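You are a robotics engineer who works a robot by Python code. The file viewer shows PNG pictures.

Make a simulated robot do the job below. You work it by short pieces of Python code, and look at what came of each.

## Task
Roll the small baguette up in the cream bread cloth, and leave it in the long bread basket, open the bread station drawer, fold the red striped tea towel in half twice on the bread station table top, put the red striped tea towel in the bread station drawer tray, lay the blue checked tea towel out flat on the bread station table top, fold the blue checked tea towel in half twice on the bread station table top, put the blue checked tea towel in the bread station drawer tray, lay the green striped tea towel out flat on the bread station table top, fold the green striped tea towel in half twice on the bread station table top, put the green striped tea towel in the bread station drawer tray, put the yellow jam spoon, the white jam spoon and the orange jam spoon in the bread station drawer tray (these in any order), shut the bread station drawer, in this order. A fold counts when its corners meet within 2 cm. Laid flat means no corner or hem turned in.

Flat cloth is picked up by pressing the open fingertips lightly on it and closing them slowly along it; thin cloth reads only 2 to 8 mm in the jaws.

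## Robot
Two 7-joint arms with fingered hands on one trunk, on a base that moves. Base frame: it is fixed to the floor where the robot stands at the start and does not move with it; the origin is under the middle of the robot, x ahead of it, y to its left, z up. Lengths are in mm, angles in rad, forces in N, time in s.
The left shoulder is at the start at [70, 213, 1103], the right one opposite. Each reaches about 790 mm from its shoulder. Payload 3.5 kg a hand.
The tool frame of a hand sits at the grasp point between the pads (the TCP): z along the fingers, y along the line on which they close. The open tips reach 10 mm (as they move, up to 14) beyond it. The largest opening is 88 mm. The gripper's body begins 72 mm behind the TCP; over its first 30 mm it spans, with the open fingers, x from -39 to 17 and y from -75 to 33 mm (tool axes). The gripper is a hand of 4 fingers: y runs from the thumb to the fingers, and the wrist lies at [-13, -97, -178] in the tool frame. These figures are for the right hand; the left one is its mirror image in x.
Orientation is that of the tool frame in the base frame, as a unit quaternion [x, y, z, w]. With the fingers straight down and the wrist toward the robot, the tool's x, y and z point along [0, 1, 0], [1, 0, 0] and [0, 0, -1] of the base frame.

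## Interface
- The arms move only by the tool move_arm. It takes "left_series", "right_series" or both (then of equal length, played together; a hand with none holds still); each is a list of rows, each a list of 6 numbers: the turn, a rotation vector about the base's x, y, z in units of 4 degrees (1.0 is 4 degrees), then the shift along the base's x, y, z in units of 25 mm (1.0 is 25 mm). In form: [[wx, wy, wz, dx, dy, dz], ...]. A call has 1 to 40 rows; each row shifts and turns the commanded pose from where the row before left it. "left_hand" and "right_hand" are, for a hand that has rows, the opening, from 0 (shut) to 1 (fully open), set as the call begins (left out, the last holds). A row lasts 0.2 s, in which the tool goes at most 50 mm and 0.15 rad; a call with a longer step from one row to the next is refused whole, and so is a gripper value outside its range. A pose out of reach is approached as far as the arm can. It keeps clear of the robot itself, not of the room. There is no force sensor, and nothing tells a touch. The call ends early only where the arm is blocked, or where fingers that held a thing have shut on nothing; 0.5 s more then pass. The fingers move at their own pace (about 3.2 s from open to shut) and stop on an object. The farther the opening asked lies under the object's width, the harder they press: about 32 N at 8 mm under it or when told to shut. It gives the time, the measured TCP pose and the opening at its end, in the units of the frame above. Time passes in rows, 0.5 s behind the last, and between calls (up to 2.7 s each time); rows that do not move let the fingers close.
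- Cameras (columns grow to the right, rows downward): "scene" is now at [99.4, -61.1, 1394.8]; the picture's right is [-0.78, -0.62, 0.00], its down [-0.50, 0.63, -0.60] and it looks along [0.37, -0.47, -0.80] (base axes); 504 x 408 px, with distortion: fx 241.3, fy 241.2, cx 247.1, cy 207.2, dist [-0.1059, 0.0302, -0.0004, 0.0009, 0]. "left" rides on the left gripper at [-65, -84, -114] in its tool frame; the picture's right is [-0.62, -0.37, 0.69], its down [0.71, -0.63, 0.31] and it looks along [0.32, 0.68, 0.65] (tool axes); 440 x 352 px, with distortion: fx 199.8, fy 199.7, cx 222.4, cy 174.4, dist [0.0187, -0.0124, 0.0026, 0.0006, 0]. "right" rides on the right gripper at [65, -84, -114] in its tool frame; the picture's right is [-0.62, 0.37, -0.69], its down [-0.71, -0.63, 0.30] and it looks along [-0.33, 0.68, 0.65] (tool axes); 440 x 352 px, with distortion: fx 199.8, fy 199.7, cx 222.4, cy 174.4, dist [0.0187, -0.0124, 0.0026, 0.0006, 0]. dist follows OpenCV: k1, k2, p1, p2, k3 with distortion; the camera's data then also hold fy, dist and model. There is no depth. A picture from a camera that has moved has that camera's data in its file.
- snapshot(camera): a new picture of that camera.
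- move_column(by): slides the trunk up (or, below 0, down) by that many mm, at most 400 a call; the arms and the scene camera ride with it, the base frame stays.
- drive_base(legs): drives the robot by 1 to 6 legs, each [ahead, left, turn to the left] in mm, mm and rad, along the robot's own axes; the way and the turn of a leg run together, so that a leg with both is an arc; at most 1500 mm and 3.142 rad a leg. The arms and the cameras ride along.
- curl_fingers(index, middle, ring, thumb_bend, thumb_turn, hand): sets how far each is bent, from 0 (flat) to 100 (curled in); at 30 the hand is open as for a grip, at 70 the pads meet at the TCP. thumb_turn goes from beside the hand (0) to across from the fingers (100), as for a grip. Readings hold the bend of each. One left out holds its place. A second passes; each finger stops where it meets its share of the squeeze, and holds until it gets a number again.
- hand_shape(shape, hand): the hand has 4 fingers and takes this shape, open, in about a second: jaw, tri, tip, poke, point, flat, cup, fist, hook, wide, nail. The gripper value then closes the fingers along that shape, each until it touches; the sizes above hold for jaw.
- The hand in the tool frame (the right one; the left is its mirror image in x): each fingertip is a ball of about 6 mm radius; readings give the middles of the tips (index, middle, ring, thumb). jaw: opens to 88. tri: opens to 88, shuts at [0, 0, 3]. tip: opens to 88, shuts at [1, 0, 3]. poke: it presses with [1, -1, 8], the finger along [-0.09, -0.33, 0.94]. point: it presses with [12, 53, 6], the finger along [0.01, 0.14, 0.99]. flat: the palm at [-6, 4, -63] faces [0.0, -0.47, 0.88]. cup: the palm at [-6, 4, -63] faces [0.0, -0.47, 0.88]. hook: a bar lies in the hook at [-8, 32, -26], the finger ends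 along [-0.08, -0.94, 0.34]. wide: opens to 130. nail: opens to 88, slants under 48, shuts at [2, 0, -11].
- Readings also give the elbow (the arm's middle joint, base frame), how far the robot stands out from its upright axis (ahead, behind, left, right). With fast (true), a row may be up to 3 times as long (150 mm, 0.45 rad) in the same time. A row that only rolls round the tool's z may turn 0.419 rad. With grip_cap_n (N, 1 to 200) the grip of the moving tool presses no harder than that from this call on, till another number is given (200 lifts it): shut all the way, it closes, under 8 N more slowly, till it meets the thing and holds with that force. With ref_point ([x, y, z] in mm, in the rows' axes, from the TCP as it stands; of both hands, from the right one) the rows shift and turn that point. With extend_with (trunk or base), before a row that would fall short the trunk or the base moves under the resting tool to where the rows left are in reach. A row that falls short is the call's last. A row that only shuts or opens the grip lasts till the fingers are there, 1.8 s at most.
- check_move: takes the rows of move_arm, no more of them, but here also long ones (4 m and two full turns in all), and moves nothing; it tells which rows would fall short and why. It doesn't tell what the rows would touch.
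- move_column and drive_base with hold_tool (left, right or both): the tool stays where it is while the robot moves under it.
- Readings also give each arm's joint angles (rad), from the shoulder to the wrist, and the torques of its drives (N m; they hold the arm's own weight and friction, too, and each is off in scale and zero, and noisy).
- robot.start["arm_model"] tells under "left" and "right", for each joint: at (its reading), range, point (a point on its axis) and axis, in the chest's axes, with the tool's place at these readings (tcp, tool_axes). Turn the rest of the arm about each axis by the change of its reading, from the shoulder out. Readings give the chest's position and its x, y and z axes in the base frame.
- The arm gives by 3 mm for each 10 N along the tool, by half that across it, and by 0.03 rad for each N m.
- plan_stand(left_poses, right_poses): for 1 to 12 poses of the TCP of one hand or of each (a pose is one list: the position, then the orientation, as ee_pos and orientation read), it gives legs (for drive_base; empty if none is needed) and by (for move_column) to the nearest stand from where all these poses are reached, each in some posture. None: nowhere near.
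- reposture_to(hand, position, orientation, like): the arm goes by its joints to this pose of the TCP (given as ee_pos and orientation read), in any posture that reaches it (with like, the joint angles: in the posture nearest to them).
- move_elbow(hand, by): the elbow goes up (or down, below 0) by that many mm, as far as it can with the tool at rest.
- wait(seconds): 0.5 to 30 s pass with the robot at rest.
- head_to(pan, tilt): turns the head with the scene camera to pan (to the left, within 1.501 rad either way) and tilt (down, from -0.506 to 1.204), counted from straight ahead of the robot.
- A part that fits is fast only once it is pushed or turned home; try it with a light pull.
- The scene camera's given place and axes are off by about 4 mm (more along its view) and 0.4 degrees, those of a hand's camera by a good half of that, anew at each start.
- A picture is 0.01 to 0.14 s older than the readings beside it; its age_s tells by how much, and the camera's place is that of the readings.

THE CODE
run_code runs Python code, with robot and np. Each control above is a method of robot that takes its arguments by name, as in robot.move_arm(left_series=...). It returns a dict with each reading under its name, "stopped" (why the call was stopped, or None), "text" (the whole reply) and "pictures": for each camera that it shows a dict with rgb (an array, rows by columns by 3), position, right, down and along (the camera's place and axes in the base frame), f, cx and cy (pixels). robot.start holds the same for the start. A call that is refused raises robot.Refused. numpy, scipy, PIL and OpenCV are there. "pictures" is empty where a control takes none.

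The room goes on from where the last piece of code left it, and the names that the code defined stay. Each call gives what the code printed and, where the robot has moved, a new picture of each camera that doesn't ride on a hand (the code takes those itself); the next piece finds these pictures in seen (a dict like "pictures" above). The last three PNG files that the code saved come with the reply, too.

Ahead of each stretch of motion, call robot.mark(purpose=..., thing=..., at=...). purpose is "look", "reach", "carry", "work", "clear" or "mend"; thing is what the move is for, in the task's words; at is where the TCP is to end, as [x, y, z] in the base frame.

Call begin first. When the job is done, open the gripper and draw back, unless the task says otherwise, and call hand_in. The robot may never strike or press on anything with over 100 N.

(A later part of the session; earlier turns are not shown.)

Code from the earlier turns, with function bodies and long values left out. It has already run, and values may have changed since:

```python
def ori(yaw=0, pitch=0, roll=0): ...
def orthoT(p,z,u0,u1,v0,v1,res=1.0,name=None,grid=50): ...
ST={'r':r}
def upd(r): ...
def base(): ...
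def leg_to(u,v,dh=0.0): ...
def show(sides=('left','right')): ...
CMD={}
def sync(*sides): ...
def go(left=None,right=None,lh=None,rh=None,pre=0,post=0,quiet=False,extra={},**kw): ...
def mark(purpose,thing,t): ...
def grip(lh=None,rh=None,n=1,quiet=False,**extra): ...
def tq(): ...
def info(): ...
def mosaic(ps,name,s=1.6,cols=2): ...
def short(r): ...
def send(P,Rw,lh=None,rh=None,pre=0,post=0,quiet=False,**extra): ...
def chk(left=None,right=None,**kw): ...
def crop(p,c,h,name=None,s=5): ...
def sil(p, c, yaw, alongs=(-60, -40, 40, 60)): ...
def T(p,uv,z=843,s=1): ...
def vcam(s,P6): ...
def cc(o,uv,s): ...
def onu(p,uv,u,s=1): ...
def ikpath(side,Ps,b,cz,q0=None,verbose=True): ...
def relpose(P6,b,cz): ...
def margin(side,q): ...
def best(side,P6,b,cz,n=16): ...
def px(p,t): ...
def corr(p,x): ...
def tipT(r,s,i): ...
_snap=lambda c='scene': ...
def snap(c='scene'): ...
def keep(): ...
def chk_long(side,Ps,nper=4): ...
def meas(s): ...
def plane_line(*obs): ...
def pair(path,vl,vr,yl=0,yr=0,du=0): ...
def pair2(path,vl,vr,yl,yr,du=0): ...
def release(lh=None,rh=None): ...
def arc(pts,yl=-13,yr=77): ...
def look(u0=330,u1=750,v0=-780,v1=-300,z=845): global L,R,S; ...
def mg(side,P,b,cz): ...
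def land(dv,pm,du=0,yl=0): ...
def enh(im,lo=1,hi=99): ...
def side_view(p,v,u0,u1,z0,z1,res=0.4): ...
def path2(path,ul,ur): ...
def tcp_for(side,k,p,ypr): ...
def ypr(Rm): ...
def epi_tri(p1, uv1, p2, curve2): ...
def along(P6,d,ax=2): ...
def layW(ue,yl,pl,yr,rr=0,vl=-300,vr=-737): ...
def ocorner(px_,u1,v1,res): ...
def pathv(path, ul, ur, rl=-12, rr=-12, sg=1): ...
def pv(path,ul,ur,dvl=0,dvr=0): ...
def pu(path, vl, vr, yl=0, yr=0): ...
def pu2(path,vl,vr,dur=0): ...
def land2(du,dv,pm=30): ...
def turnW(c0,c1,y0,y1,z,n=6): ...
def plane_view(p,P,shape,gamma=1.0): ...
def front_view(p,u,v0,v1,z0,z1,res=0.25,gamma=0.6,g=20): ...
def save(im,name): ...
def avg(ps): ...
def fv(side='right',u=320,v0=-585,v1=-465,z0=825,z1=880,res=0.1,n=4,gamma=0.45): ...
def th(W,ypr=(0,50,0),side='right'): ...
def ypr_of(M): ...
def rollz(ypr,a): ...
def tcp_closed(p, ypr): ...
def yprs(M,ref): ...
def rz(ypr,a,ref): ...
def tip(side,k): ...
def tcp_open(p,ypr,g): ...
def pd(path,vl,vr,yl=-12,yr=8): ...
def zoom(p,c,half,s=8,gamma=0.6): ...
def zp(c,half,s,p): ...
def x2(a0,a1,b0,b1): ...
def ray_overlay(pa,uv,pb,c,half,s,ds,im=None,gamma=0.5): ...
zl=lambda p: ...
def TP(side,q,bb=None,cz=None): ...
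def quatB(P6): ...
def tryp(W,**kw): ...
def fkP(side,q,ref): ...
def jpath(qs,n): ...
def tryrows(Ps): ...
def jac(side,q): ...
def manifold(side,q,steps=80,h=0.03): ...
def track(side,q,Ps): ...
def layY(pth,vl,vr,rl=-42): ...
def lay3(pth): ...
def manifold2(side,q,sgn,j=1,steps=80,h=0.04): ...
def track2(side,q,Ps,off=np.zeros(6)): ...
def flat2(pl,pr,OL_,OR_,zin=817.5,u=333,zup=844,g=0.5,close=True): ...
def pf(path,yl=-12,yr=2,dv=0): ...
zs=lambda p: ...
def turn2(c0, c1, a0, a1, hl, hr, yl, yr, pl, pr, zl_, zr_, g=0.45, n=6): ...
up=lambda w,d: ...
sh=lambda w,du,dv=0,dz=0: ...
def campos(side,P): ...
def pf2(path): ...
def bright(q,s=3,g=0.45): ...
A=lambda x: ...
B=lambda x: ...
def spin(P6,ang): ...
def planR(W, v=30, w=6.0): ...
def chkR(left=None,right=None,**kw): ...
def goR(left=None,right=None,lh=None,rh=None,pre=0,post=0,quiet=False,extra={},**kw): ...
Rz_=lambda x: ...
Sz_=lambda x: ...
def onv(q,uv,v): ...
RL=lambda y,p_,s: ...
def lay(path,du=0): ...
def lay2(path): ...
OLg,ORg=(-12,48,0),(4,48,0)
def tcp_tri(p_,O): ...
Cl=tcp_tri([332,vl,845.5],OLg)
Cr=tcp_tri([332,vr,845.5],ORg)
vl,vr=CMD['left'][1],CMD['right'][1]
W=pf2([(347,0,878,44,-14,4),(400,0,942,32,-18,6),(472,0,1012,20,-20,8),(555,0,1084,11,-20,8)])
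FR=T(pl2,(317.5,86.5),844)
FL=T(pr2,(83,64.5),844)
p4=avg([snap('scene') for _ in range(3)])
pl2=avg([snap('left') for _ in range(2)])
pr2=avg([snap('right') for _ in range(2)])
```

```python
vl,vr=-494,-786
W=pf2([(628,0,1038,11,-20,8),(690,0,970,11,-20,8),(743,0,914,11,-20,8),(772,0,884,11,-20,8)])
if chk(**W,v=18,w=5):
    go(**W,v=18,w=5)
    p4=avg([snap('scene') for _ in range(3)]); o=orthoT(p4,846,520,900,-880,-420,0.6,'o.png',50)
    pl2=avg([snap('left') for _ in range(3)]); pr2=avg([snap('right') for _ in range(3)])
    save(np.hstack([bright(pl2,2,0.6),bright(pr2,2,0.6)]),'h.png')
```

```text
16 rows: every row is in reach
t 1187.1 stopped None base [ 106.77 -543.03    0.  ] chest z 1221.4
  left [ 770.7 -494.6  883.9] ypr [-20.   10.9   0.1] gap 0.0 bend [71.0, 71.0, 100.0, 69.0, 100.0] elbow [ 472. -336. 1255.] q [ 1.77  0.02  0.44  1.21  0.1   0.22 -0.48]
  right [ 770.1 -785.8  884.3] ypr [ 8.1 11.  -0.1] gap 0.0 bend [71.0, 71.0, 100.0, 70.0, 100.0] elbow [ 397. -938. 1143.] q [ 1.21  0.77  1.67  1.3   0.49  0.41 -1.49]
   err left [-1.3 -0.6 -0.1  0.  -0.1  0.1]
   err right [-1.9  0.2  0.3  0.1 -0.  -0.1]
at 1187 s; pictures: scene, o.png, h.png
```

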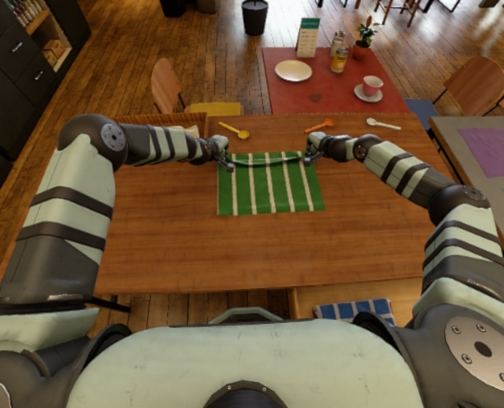

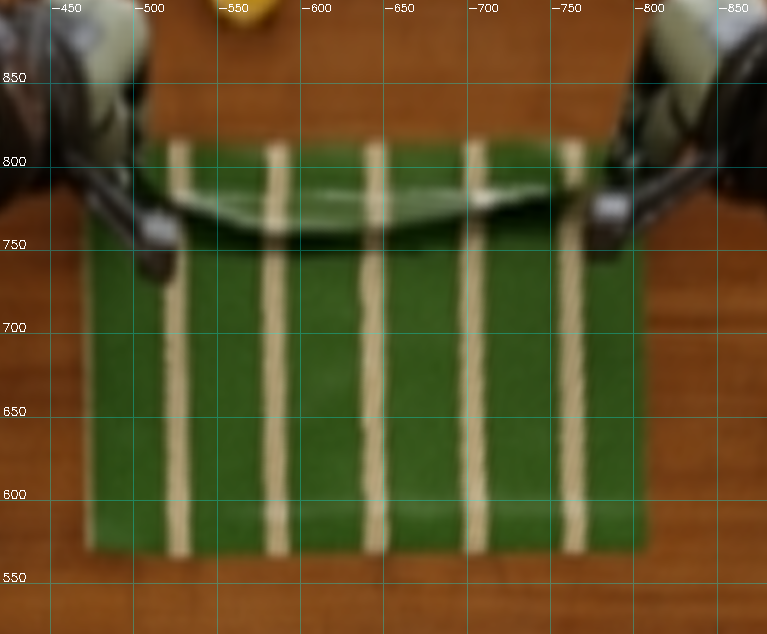

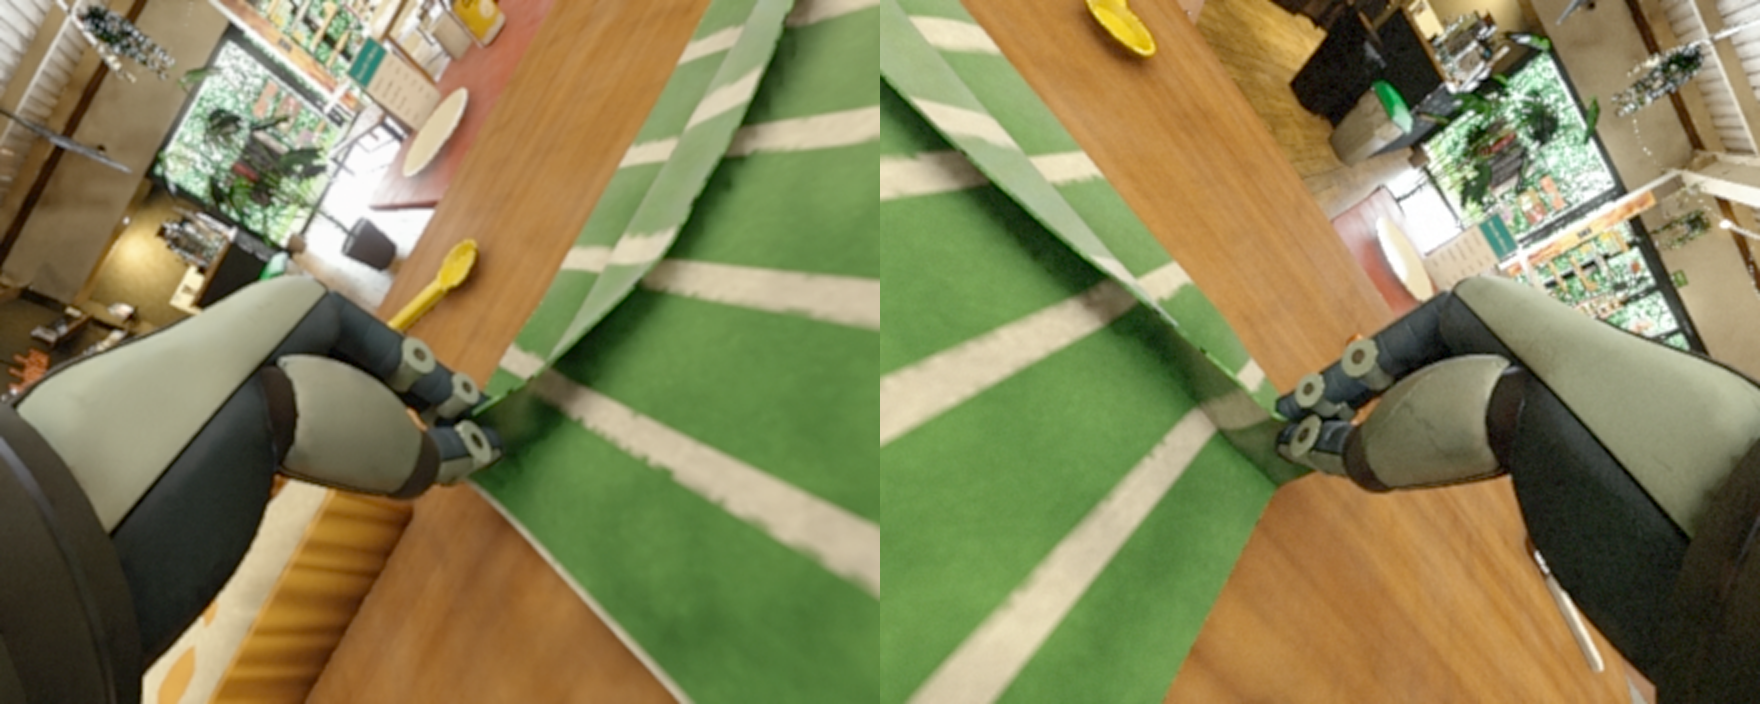

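```python
vl,vr=-492,-789
W=dict(left=[[785,vl,873,-20,11,0],[796,vl,860,-20,11,0]],right=[[786,vr,872,8,11,0],[798,vr,859,8,11,0]])
if chk(**W,v=9,w=5):
    go(**W,v=9,w=5)
    p4=avg([snap('scene') for _ in range(3)]); o=orthoT(p4,846,520,900,-880,-420,0.6,'o.png',50)
    pl2=avg([snap('left') for _ in range(3)]); pr2=avg([snap('right') for _ in range(3)])
    save(np.hstack([bright(pl2,2,0.6),bright(pr2,2,0.6)]),'h.png')
```

```text
6 rows: every row is in reach
t 1189.2 stopped None base [ 106.77 -543.03    0.  ] chest z 1221.4
  left [ 794.5 -492.8  860.1] ypr [-19.9  10.9   0. ] gap 0.0 bend [71.0, 71.0, 100.0, 69.0, 100.0] elbow [ 474. -346. 1216.] q [ 1.64 -0.02  0.42  0.98  0.07  0.13 -0.49]
  right [ 796.8 -789.1  859.6] ypr [ 8. 11.  0.] gap 0.0 bend [71.0, 71.0, 100.0, 70.0, 100.0] elbow [ 415. -909. 1132.] q [ 1.2   0.65  1.63  1.06  0.42  0.3  -1.54]
   err left [-1.5 -0.8  0.1  0.1 -0.1  0. ]
   err right [-1.2 -0.1  0.6  0.   0.   0. ]
at 1189 s; pictures: scene, o.png, h.png
```

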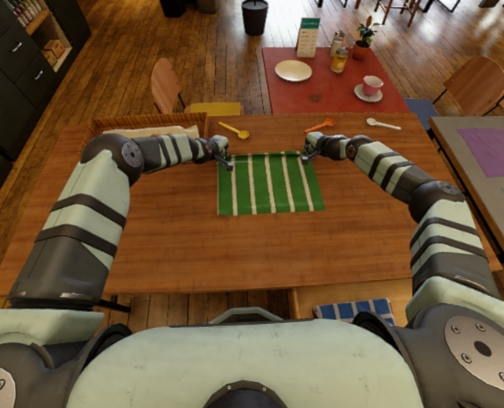

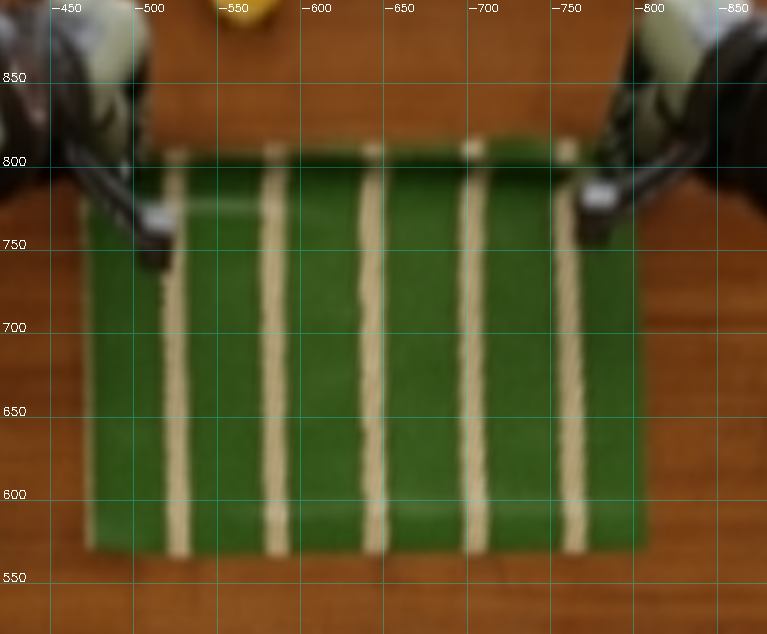

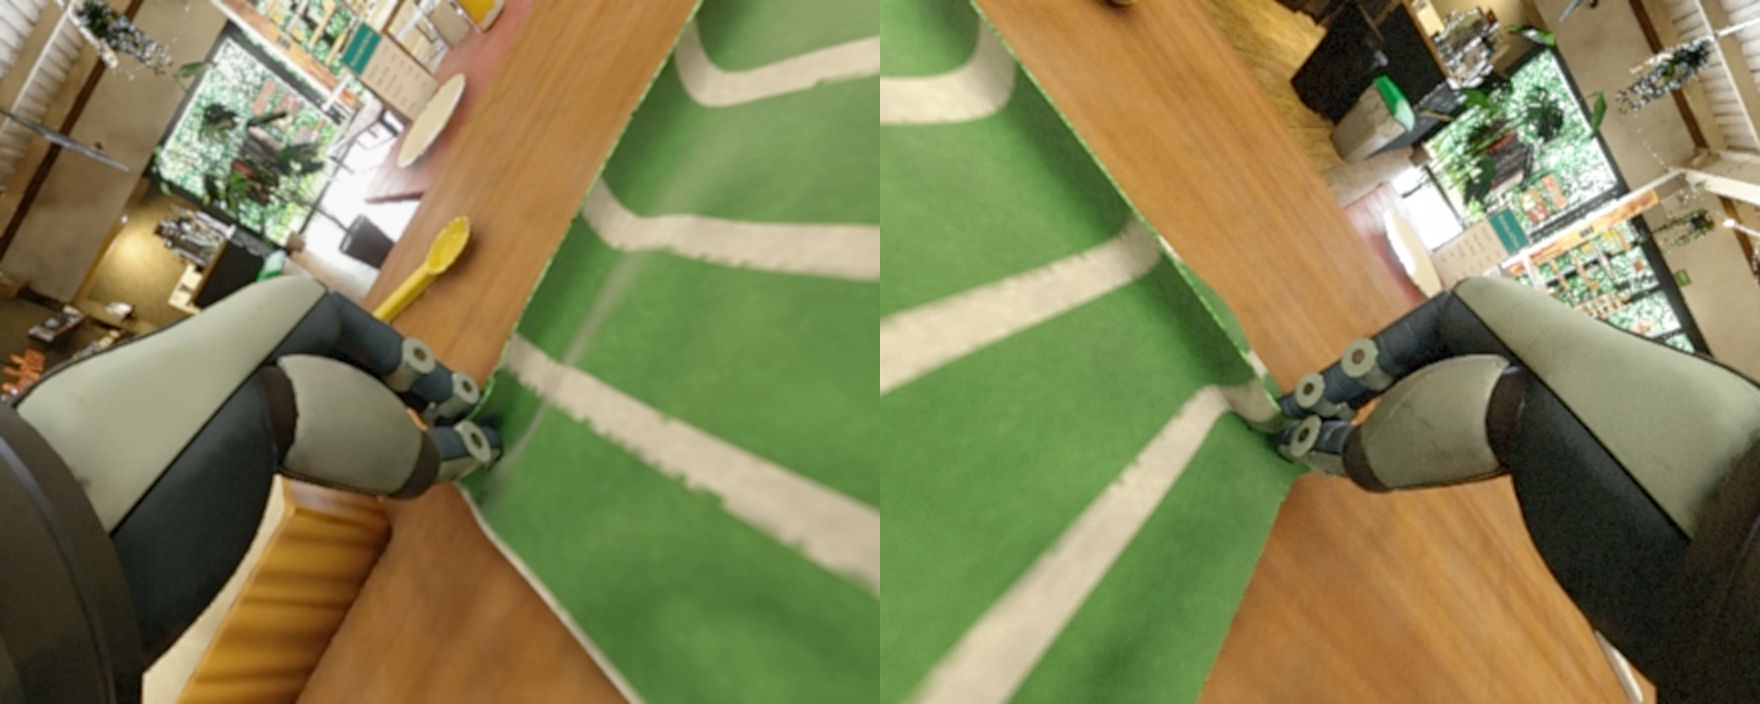

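```python
mark('clear','green striped tea towel',[812,vl,915])
go(left=[[811,vl-5,864,-20,11,0]],right=[[815,vr+2,863,8,11,0]],lh=0.45,rh=0.45,n=8,quiet=True)
print(ST['r']['left_finger_gap'],ST['r']['right_finger_gap'])
W=dict(left=[[812,vl-5,885,-20,11,0],[800,vl-5,925,-20,11,0]],right=[[816,vr+2,885,8,11,0],[804,vr+2,925,8,11,0]])
if chk(**W,v=16): go(**W,v=16,quiet=True)
p4=avg([snap('scene') for _ in range(3)]); o=orthoT(p4,846,520,900,-880,-420,0.6,'o.png',50)
pl2=avg([snap('left') for _ in range(4)]); pr2=avg([snap('right') for _ in range(4)])
save(np.hstack([bright(pl2,2,0.6),bright(pr2,2,0.6)]),'h.png')
save(np.hstack([orthoT(pl2,846,750,850,-590,-450,0.2,None,20),orthoT(pr2,846,750,850,-830,-690,0.2,None,20)]),'o2.png')
```

```text
39.5 39.1
5 rows: every row is in reach
at 1193 s; pictures: scene, o.png, h.png, o2.png
```

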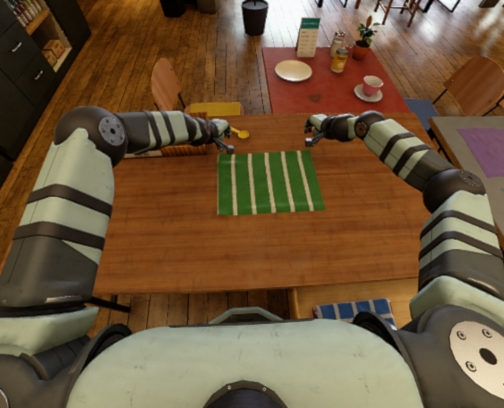

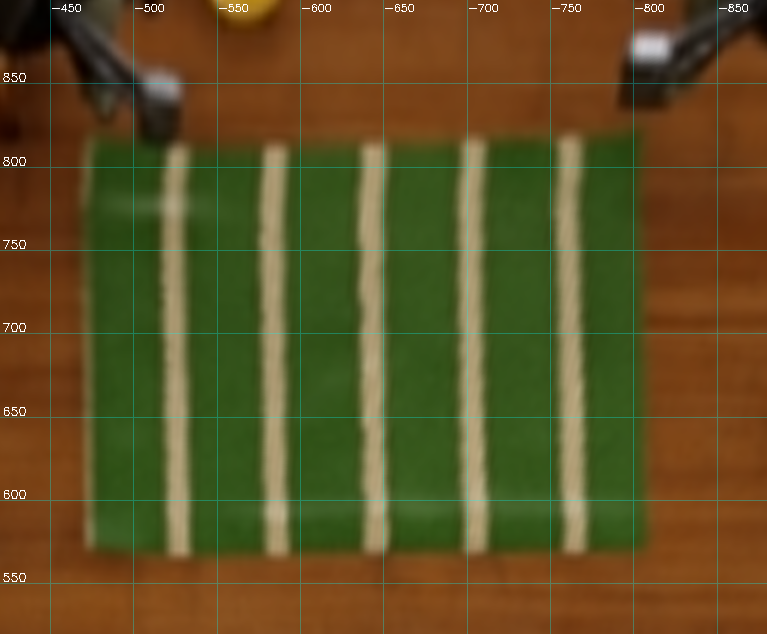

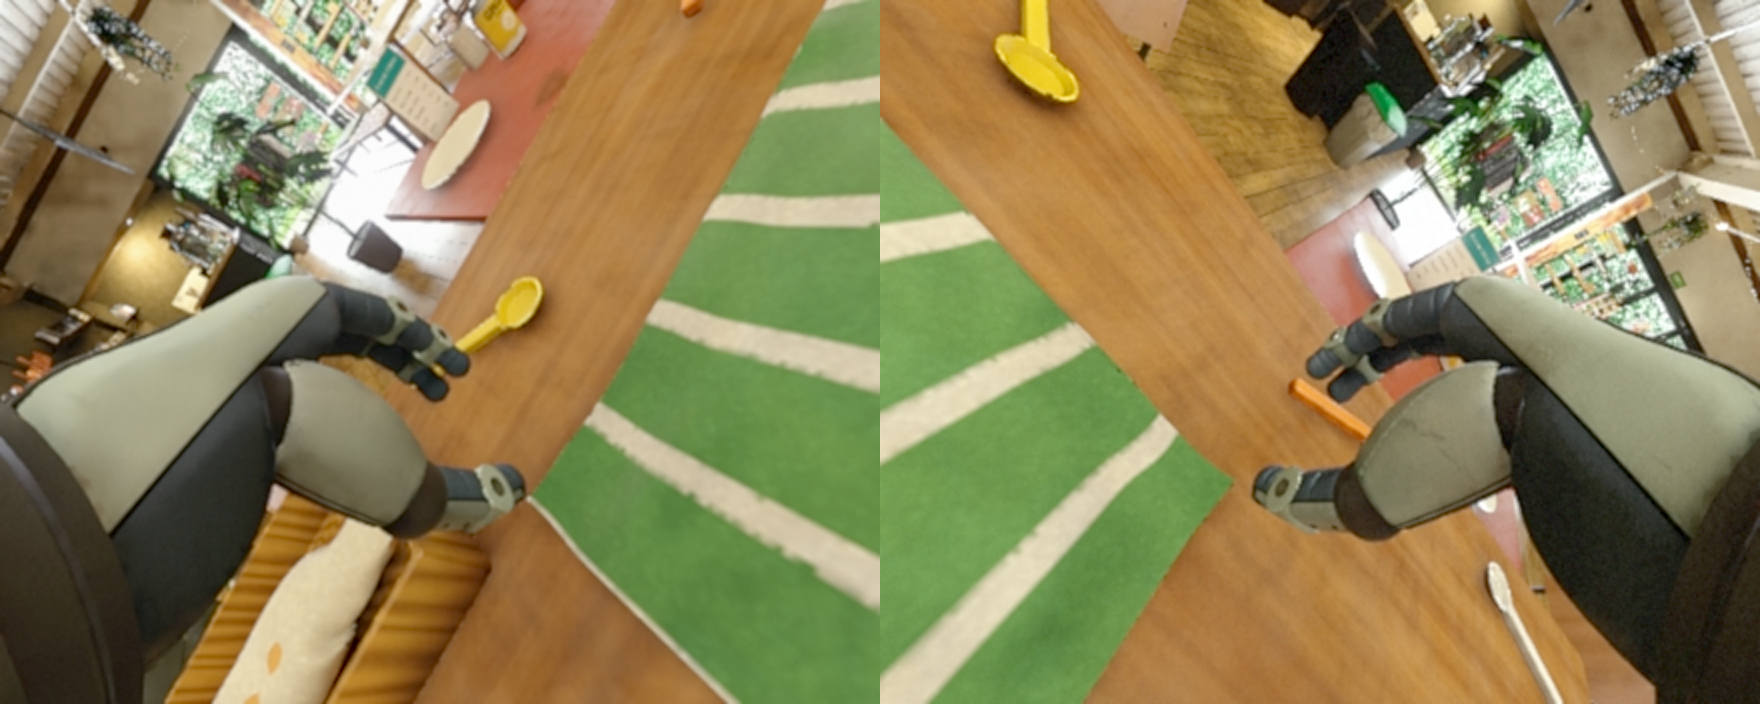

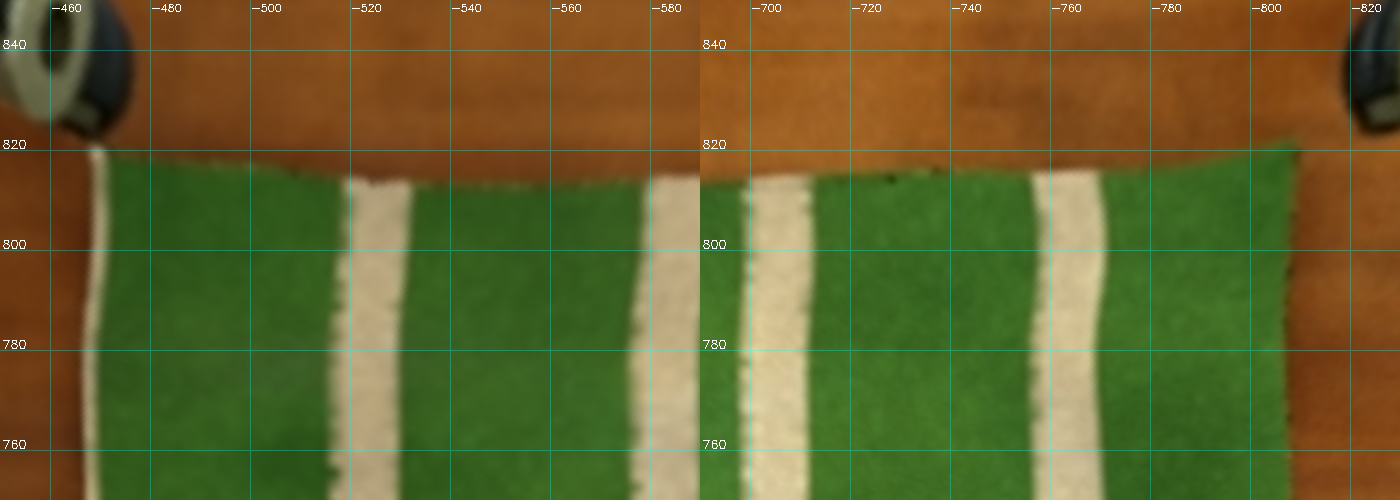

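```python
ok=False
for yl0,yr0,yl1,yr1 in [(-80,-35,-15,28),(-72,-32,-12,25),(-65,-28,-10,22)]:
    Wl,Wr=turn2((692,-638),(648,-615),-90,0,136,136,(yl0,yl1),(yr0,yr1),(25,15),(22,33),848.5,846.5)
    A=dict(left=[sh(Wl[0],25,8,45),up(Wl[0],12),Wl[0]],right=[sh(Wr[0],25,0,45),up(Wr[0],12),Wr[0]])
    ok=chk(left=A['left']+Wl[1:],right=A['right']+Wr[1:],v=24,w=7)
    if ok: break
print(ok,yl0)
if ok:
    mark('reach','green striped tea towel',Wl[0])
    go(left=A['left'][:2],right=A['right'][:2],v=24,w=7,quiet=True)
    go(left=A['left'][2:],right=A['right'][2:],v=7,quiet=True)
    print(tip('left',3),tip('right',3))
    mark('work','green striped tea towel',Wl[-1])
    go(left=Wl[1:],right=Wr[1:],v=16,w=5)
    print(tip('left',3),tip('right',3))
    p4=avg([snap('scene') for _ in range(3)]); o=orthoT(p4,846,440,920,-850,-400,0.6,'o.png',50)
    pl2=avg([snap('left') for _ in range(3)]); pr2=avg([snap('right') for _ in range(3)])
    save(np.hstack([bright(pl2,2,0.6),bright(pr2,2,0.6)]),'h.png')
```

```text
32 rows: every row is in reach
True -80
[ 691.8  -502.61  851.78] [ 689.45 -772.68  850.06]
t 1201.5 stopped None base [ 106.77 -543.03    0.  ] chest z 1222.3
  left [ 533.7 -621.7  860.2] ypr [-15.4  15.3   0.1] gap 40.9 bend [52.0, 52.0, 95.0, 51.0, 100.0] elbow [ 447. -326. 1099.] q [ 1.16  0.1   1.41  1.81  1.04  1.34 -0.5 ]
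  right [ 800.5 -605.4  866. ] ypr [28.  33.1  0.1] gap 39.7 bend [52.0, 52.0, 95.0, 53.0, 100.0] elbow [ 455. -826. 1144.] q [ 1.36  0.32  0.83  1.03 -0.37  0.28 -1.25]
   err left [-1.8 -0.4  2.6 -0.4  0.3  0.1]
   err right [-1.4  0.   3.4 -0.   0.1  0.1]
[ 509.4  -616.05  851.61] [ 781.89 -615.54  848.63]
at 1201 s; pictures: scene, o.png, h.png
```

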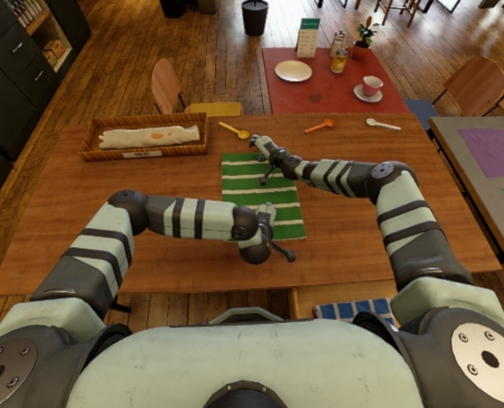

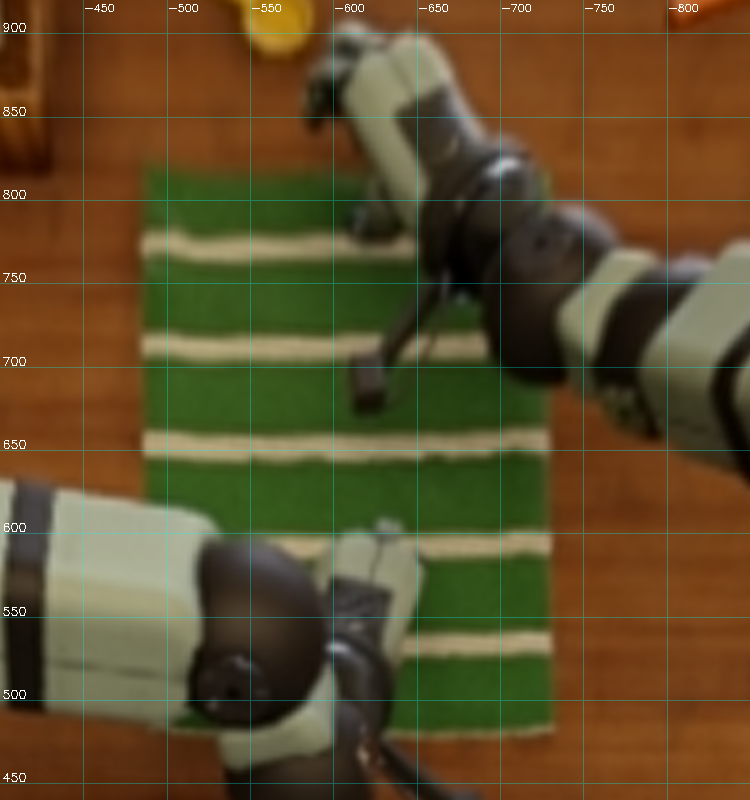

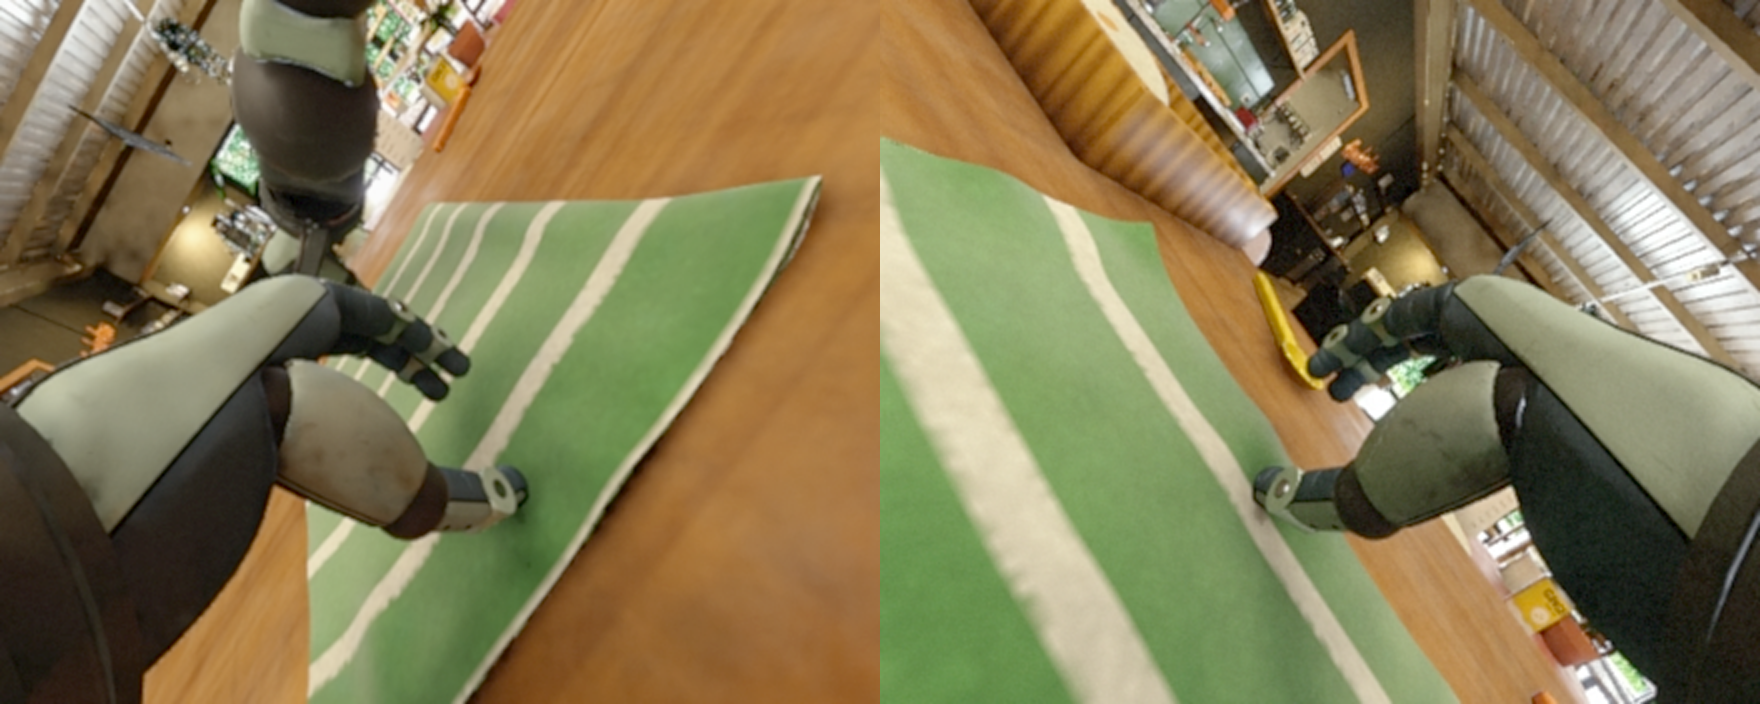

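```python
mark('work','green striped tea towel',[378,-621,860])
cb={s:CMD[s].copy() for s in CMD}; mb={s:meas(s).copy() for s in CMD}; b0=base()
upd(robot.drive_base(legs=[leg_to(b0[0]-154,b0[1])]))
for s in CMD: CMD[s]=meas(s)-(mb[s]-cb[s])
show(); print(tip('left',3),tip('right',3))
p4=avg([snap('scene') for _ in range(3)]); o=orthoT(p4,846,280,720,-850,-400,0.6,'o.png',50)
pl2=avg([snap('left') for _ in range(3)]); o=orthoT(pl2,845,290,400,-760,-570,0.2,'o2.png',20)
```

```text
t 1203.5 stopped None base [ -46.59 -542.01    0.  ] chest z 1222.3
  left [ 381.1 -623.3  859.3] ypr [-15.3  15.1  -0. ] gap 40.5 bend [52.0, 52.0, 95.0, 50.0, 100.0] elbow [ 295. -327. 1098.] q [ 1.15  0.1   1.41  1.81  1.04  1.34 -0.5 ]
  right [ 647.5 -606.8  864.9] ypr [27.8 33.1  0.1] gap 38.6 bend [52.0, 52.0, 95.0, 53.0, 100.0] elbow [ 302. -827. 1143.] q [ 1.36  0.32  0.84  1.03 -0.38  0.28 -1.25]
[ 355.99 -617.17  850.58] [ 630.55 -616.18  848.31]
at 1203 s; pictures: scene, o.png, o2.png
```

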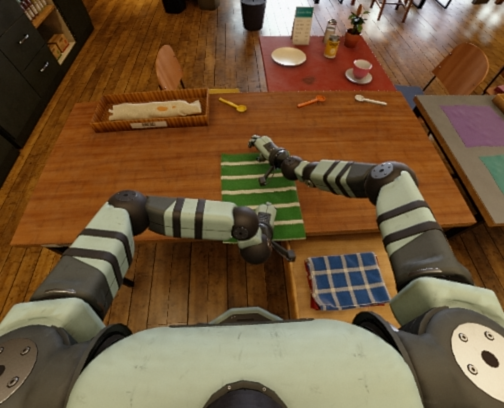

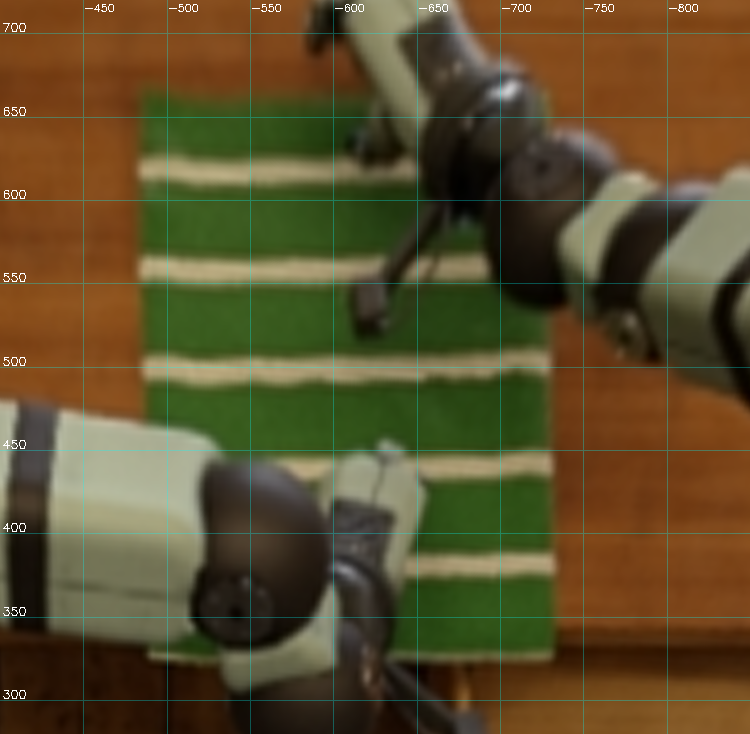

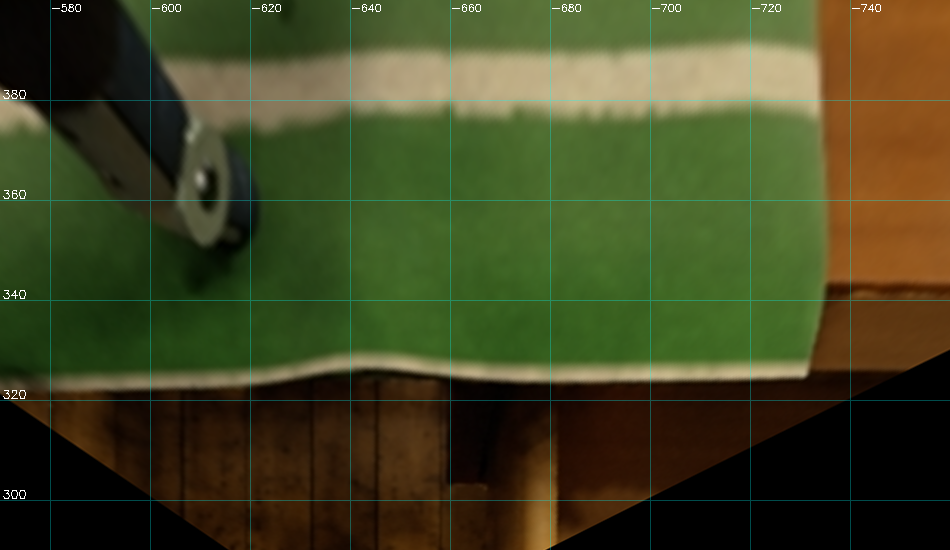

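```python
go(left=[sh(CMD['left'],-7)],right=[sh(CMD['right'],-7)],v=7,quiet=True)
vl,vr=-506,-712
W=dict(left=[sh(CMD['left'],0,0,22),[405,-560,900,-15,20,0],[435,-510,905,-15,28,0]],right=[sh(CMD['right'],0,0,24),[560,-680,915,18,30,0],[435,-712,905,8,28,0]])
if chk(**W,v=30,w=6):
    mark('reach','green striped tea towel',[335,vl,850])
    go(**W,v=30,w=6,lh=0.6,rh=0.6,quiet=True)
    upd(robot.drive_base(legs=[leg_to(-170,-560)])); sync(); show()
    p4=avg([snap('scene') for _ in range(3)]); o=orthoT(p4,846,280,720,-850,-400,0.6,'o.png',50)
    OLg,ORg=(-14,48,0),(7,48,0); g=0.6
    pre=dict(left=[tcp_open([286,vl,850],(-14,40,0),g),tcp_open([298,vl,815],OLg,g)],right=[tcp_open([286,vr,850],(7,40,0),g),tcp_open([298,vr,815],ORg,g)])
    pth=[(320,813),(335,816),(333,829),(332.5,842)]
    Wl=[tcp_open([u,vl,z],OLg,g) for u,z in pth]; Wr=[tcp_open([u,vr,z],ORg,g) for u,z in pth]
    if chk(left=pre['left']+Wl,right=pre['right']+Wr,v=14,w=5):
        go(**pre,v=14,w=5)
        pl2=avg([snap('left') for _ in range(4)]); pr2=avg([snap('right') for _ in range(4)])
        save(np.vstack([front_view(pl2,322,-620,-470,800,870,res=0.15,gamma=0.5),front_view(pr2,322,-760,-610,800,870,res=0.15,gamma=0.5)]),'f.png')
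```

```text
10 rows: every row is in reach
t 1208.5 stopped None base [-169.25 -556.95    0.  ] chest z 1223.0
  left [ 311.5 -529.3  908.1] ypr [-15.8  28.2   0.3] gap 52.9 bend [46.0, 46.0, 95.0, 46.0, 100.0] elbow [ 196. -332. 1273.] q [ 1.82  0.11  0.58  2.1   0.32  1.32 -0.32]
  right [ 312.1 -731.5  908.5] ypr [ 7.9 27.9 -0.1] gap 52.9 bend [47.0, 46.0, 95.0, 46.0, 99.0] elbow [ 114. -977. 1181.] q [ 1.49  0.82  0.57  2.18 -1.06  1.02 -1.99]
11 rows: every row is in reach
t 1211.1 stopped None base [-169.24 -557.05    0.  ] chest z 1222.9
  left [ 318.3 -509.9  840.3] ypr [-14.   47.9  -0. ] gap 52.9 bend [46.0, 46.0, 95.0, 46.0, 100.0] elbow [ 189. -413. 1174.] q [ 1.5  -0.2   0.2   1.78  0.18  1.76 -0.04]
  right [ 316.9 -709.3  841.1] ypr [ 7. 48. -0.] gap 52.9 bend [47.0, 46.0, 95.0, 46.0, 99.0] elbow [  50. -937. 1023.] q [ 0.68  0.67  1.15  1.71 -1.43  0.5  -2.42]
   err left [ 1.1  0.9 -0.5 -0.  -0.1 -0. ]
   err right [-0.7  0.3  0.3 -0.   0.  -0. ]
at 1211 s; pictures: scene, o.png, f.png
```

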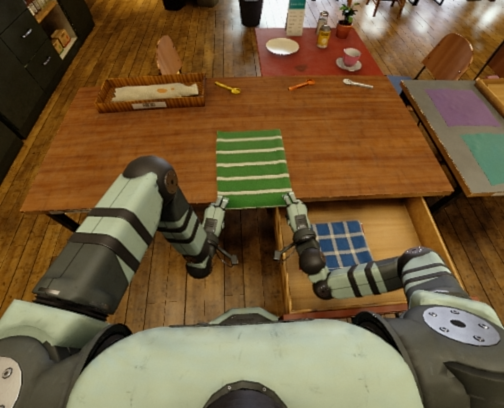

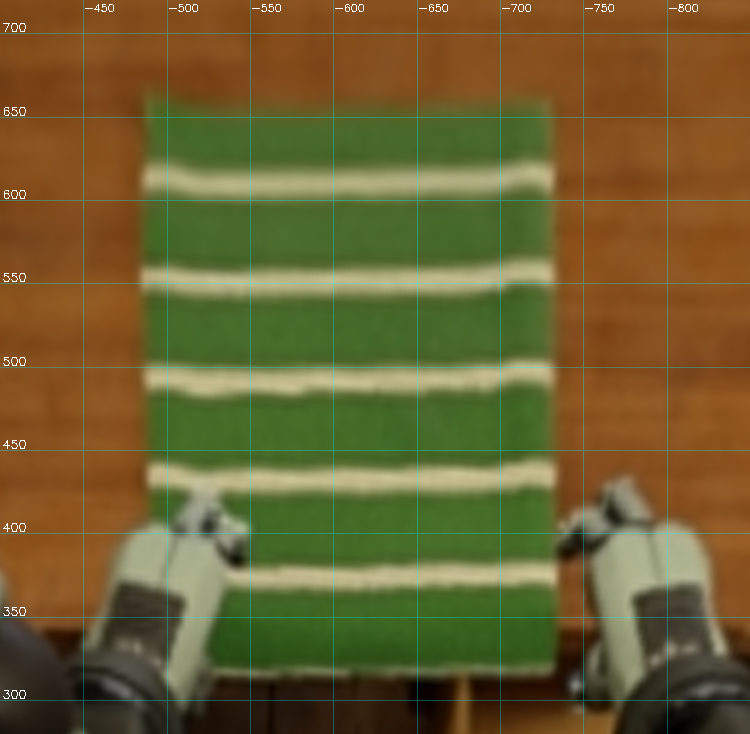

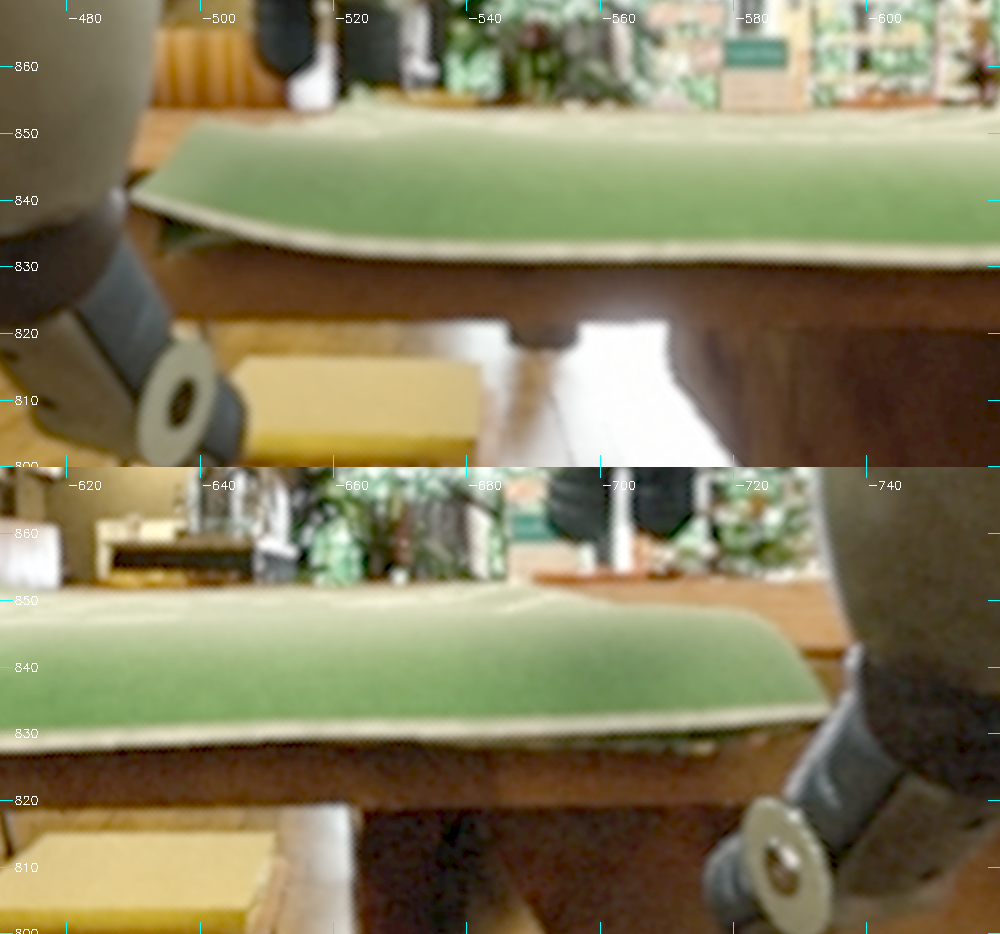

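```python
vl,vr=-509,-713
pth=[(320,814),(335,817),(333.5,829),(333.5,842)]
Wl=[tcp_open([u,vl,z],OLg,g) for u,z in pth]; Wr=[tcp_open([u,vr,z],ORg,g) for u,z in pth]
if chk(left=Wl,right=Wr,v=9):
    go(left=Wl,right=Wr,v=9,quiet=True)
pl2=avg([snap('left') for _ in range(3)]); pr2=avg([snap('right') for _ in range(3)])
save(np.hstack([zoom(pl2,(260,225),60,7,0.55),zoom(pr2,(185,225),60,7,0.55)]),'z.png'); print(tip('left',3),tip('right',3))
```

```text
8 rows: every row is in reach
[ 335.11 -508.07  840.58] [ 331.77 -713.34  840.25]
at 1213 s; pictures: scene, z.png
```

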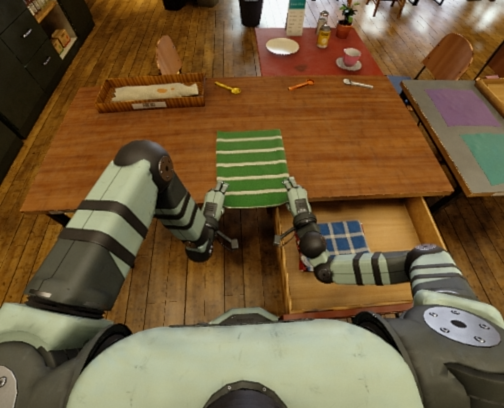

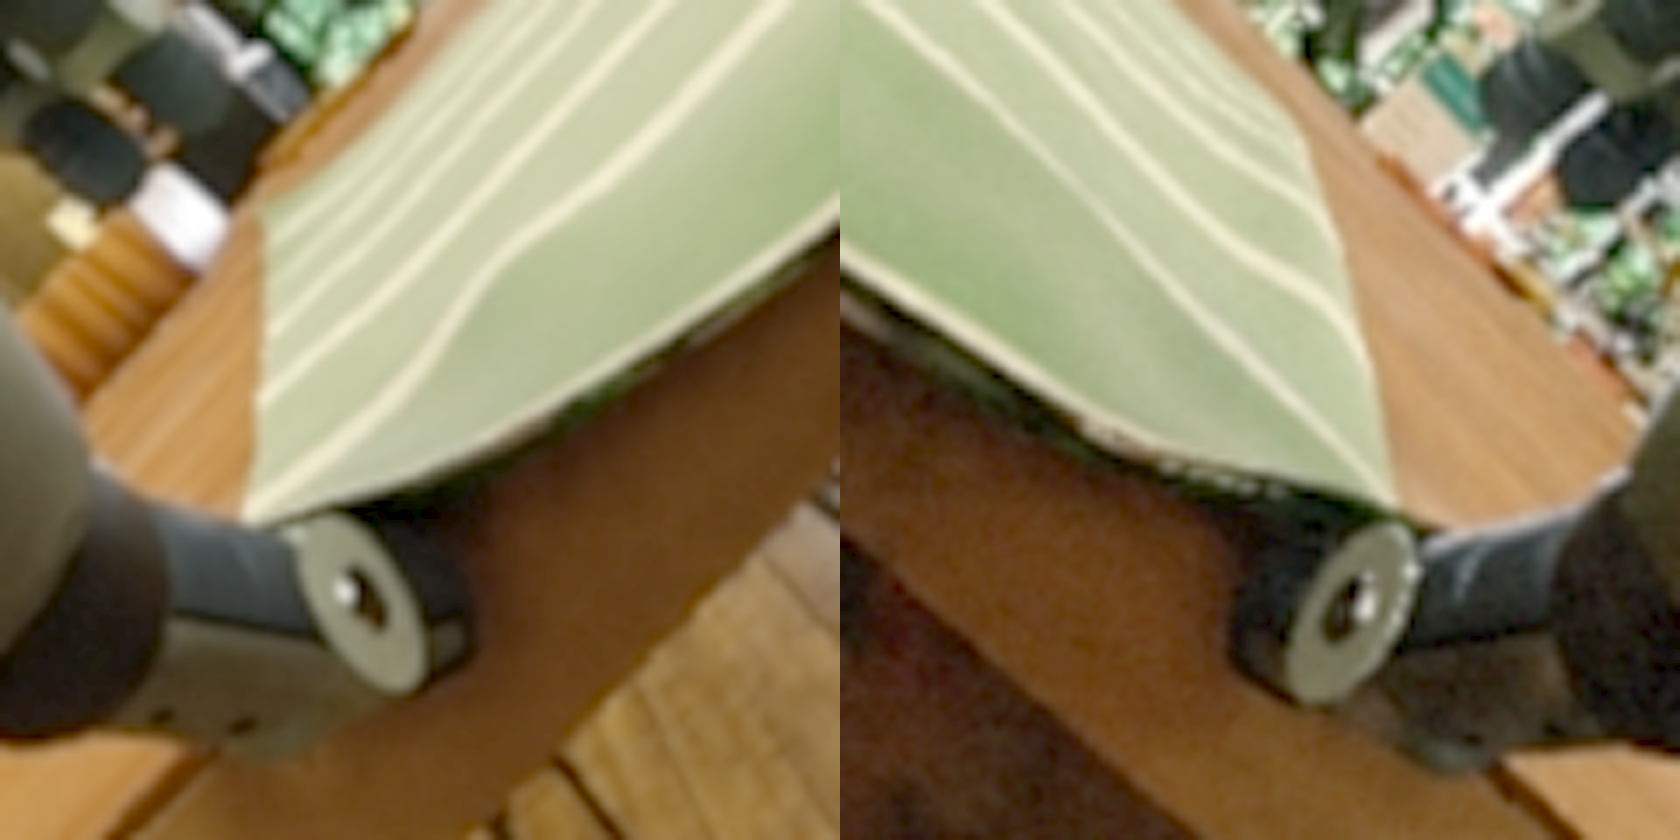

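```python
Cl=tcp_tri([332,vl-0.5,845],OLg); Cr=tcp_tri([333,vr+0.5,845.5],ORg)
Cl=list(np.array(Cl)+np.r_[ori(*OLg)@np.array([0,1.5,0]),0,0,0]); Cr=list(np.array(Cr)+np.r_[ori(*ORg)@np.array([0,1,0]),0,0,0])
go(left=[Cl],right=[Cr],lh=0,rh=0,n=9,post=4,extra=dict(grip_cap_n=11),quiet=True)
print(ST['r']['left_fingertips'],ST['r']['right_fingertips'])
vl,vr=CMD['left'][1],CMD['right'][1]; print(vl,vr)
W=pf2([(348,0,874,44,-15,7),(400,0,928,30,-18,8),(455,0,984,18,-20,10),(483,0,1006,12,-20,10)])
if chk(**W,v=20,w=5):
    mark('work','green striped tea towel',[636,vl,863])
    go(**W,v=20,w=5)
    print(ST['r']['left_fingertips'],ST['r']['right_fingertips'])
    pl2=avg([snap('left') for _ in range(2)]); pr2=avg([snap('right') for _ in range(2)])
    save(np.hstack([bright(pl2,2,0.6),bright(pr2,2,0.6)]),'h.png')
    p4=avg([snap('scene') for _ in range(3)]); save(zoom(p4,(252,135),55,8,0.55),'z.png')
```

```text
[[-7.2, 0.7, 3.2], [8.6, 4.2, 4.8], [20.6, -5.9, -49.1], [0.8, -8.0, 4.3]] [[8.1, 0.1, 2.6], [-11.7, 0.9, 3.3], [-21.3, -6.2, -50.0], [-1.3, -7.9, 4.4]]
-510.3906159570094 -712.0921210901259
12 rows: every row is in reach
t 1219.2 stopped None base [-169.24 -557.05    0.  ] chest z 1223.8
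  left [ 483.4 -509.3 1005.1] ypr [-19.8  12.1  -0.1] gap 0.0 bend [70.0, 71.0, 100.0, 32.0, 100.0] elbow [ 159. -393. 1369.] q [ 2.19 -0.14  0.17  1.5  -0.07  0.17 -0.14]
  right [ 482.7 -711.5 1005.6] ypr [ 9.9 12.2  0. ] gap 0.0 bend [70.0, 71.0, 100.0, 70.0, 100.0] elbow [ 150. -930. 1175.] q [ 1.34  0.65  1.91  1.51  0.93  0.63 -1.26]
   err left [ 0.4  1.1 -0.9  0.2  0.1 -0.1]
   err right [-0.3  0.6 -0.4 -0.1  0.2  0. ]
[[-7.0, 1.9, 2.5], [7.1, 2.5, 4.3], [21.0, -4.2, -55.2], [0.4, -6.0, 4.4]] [[8.9, -0.1, 2.6], [-6.5, 2.0, 3.7], [-21.2, -3.6, -55.0], [1.8, -9.8, 4.0]]
at 1220 s; pictures: scene, h.png, z.png
```

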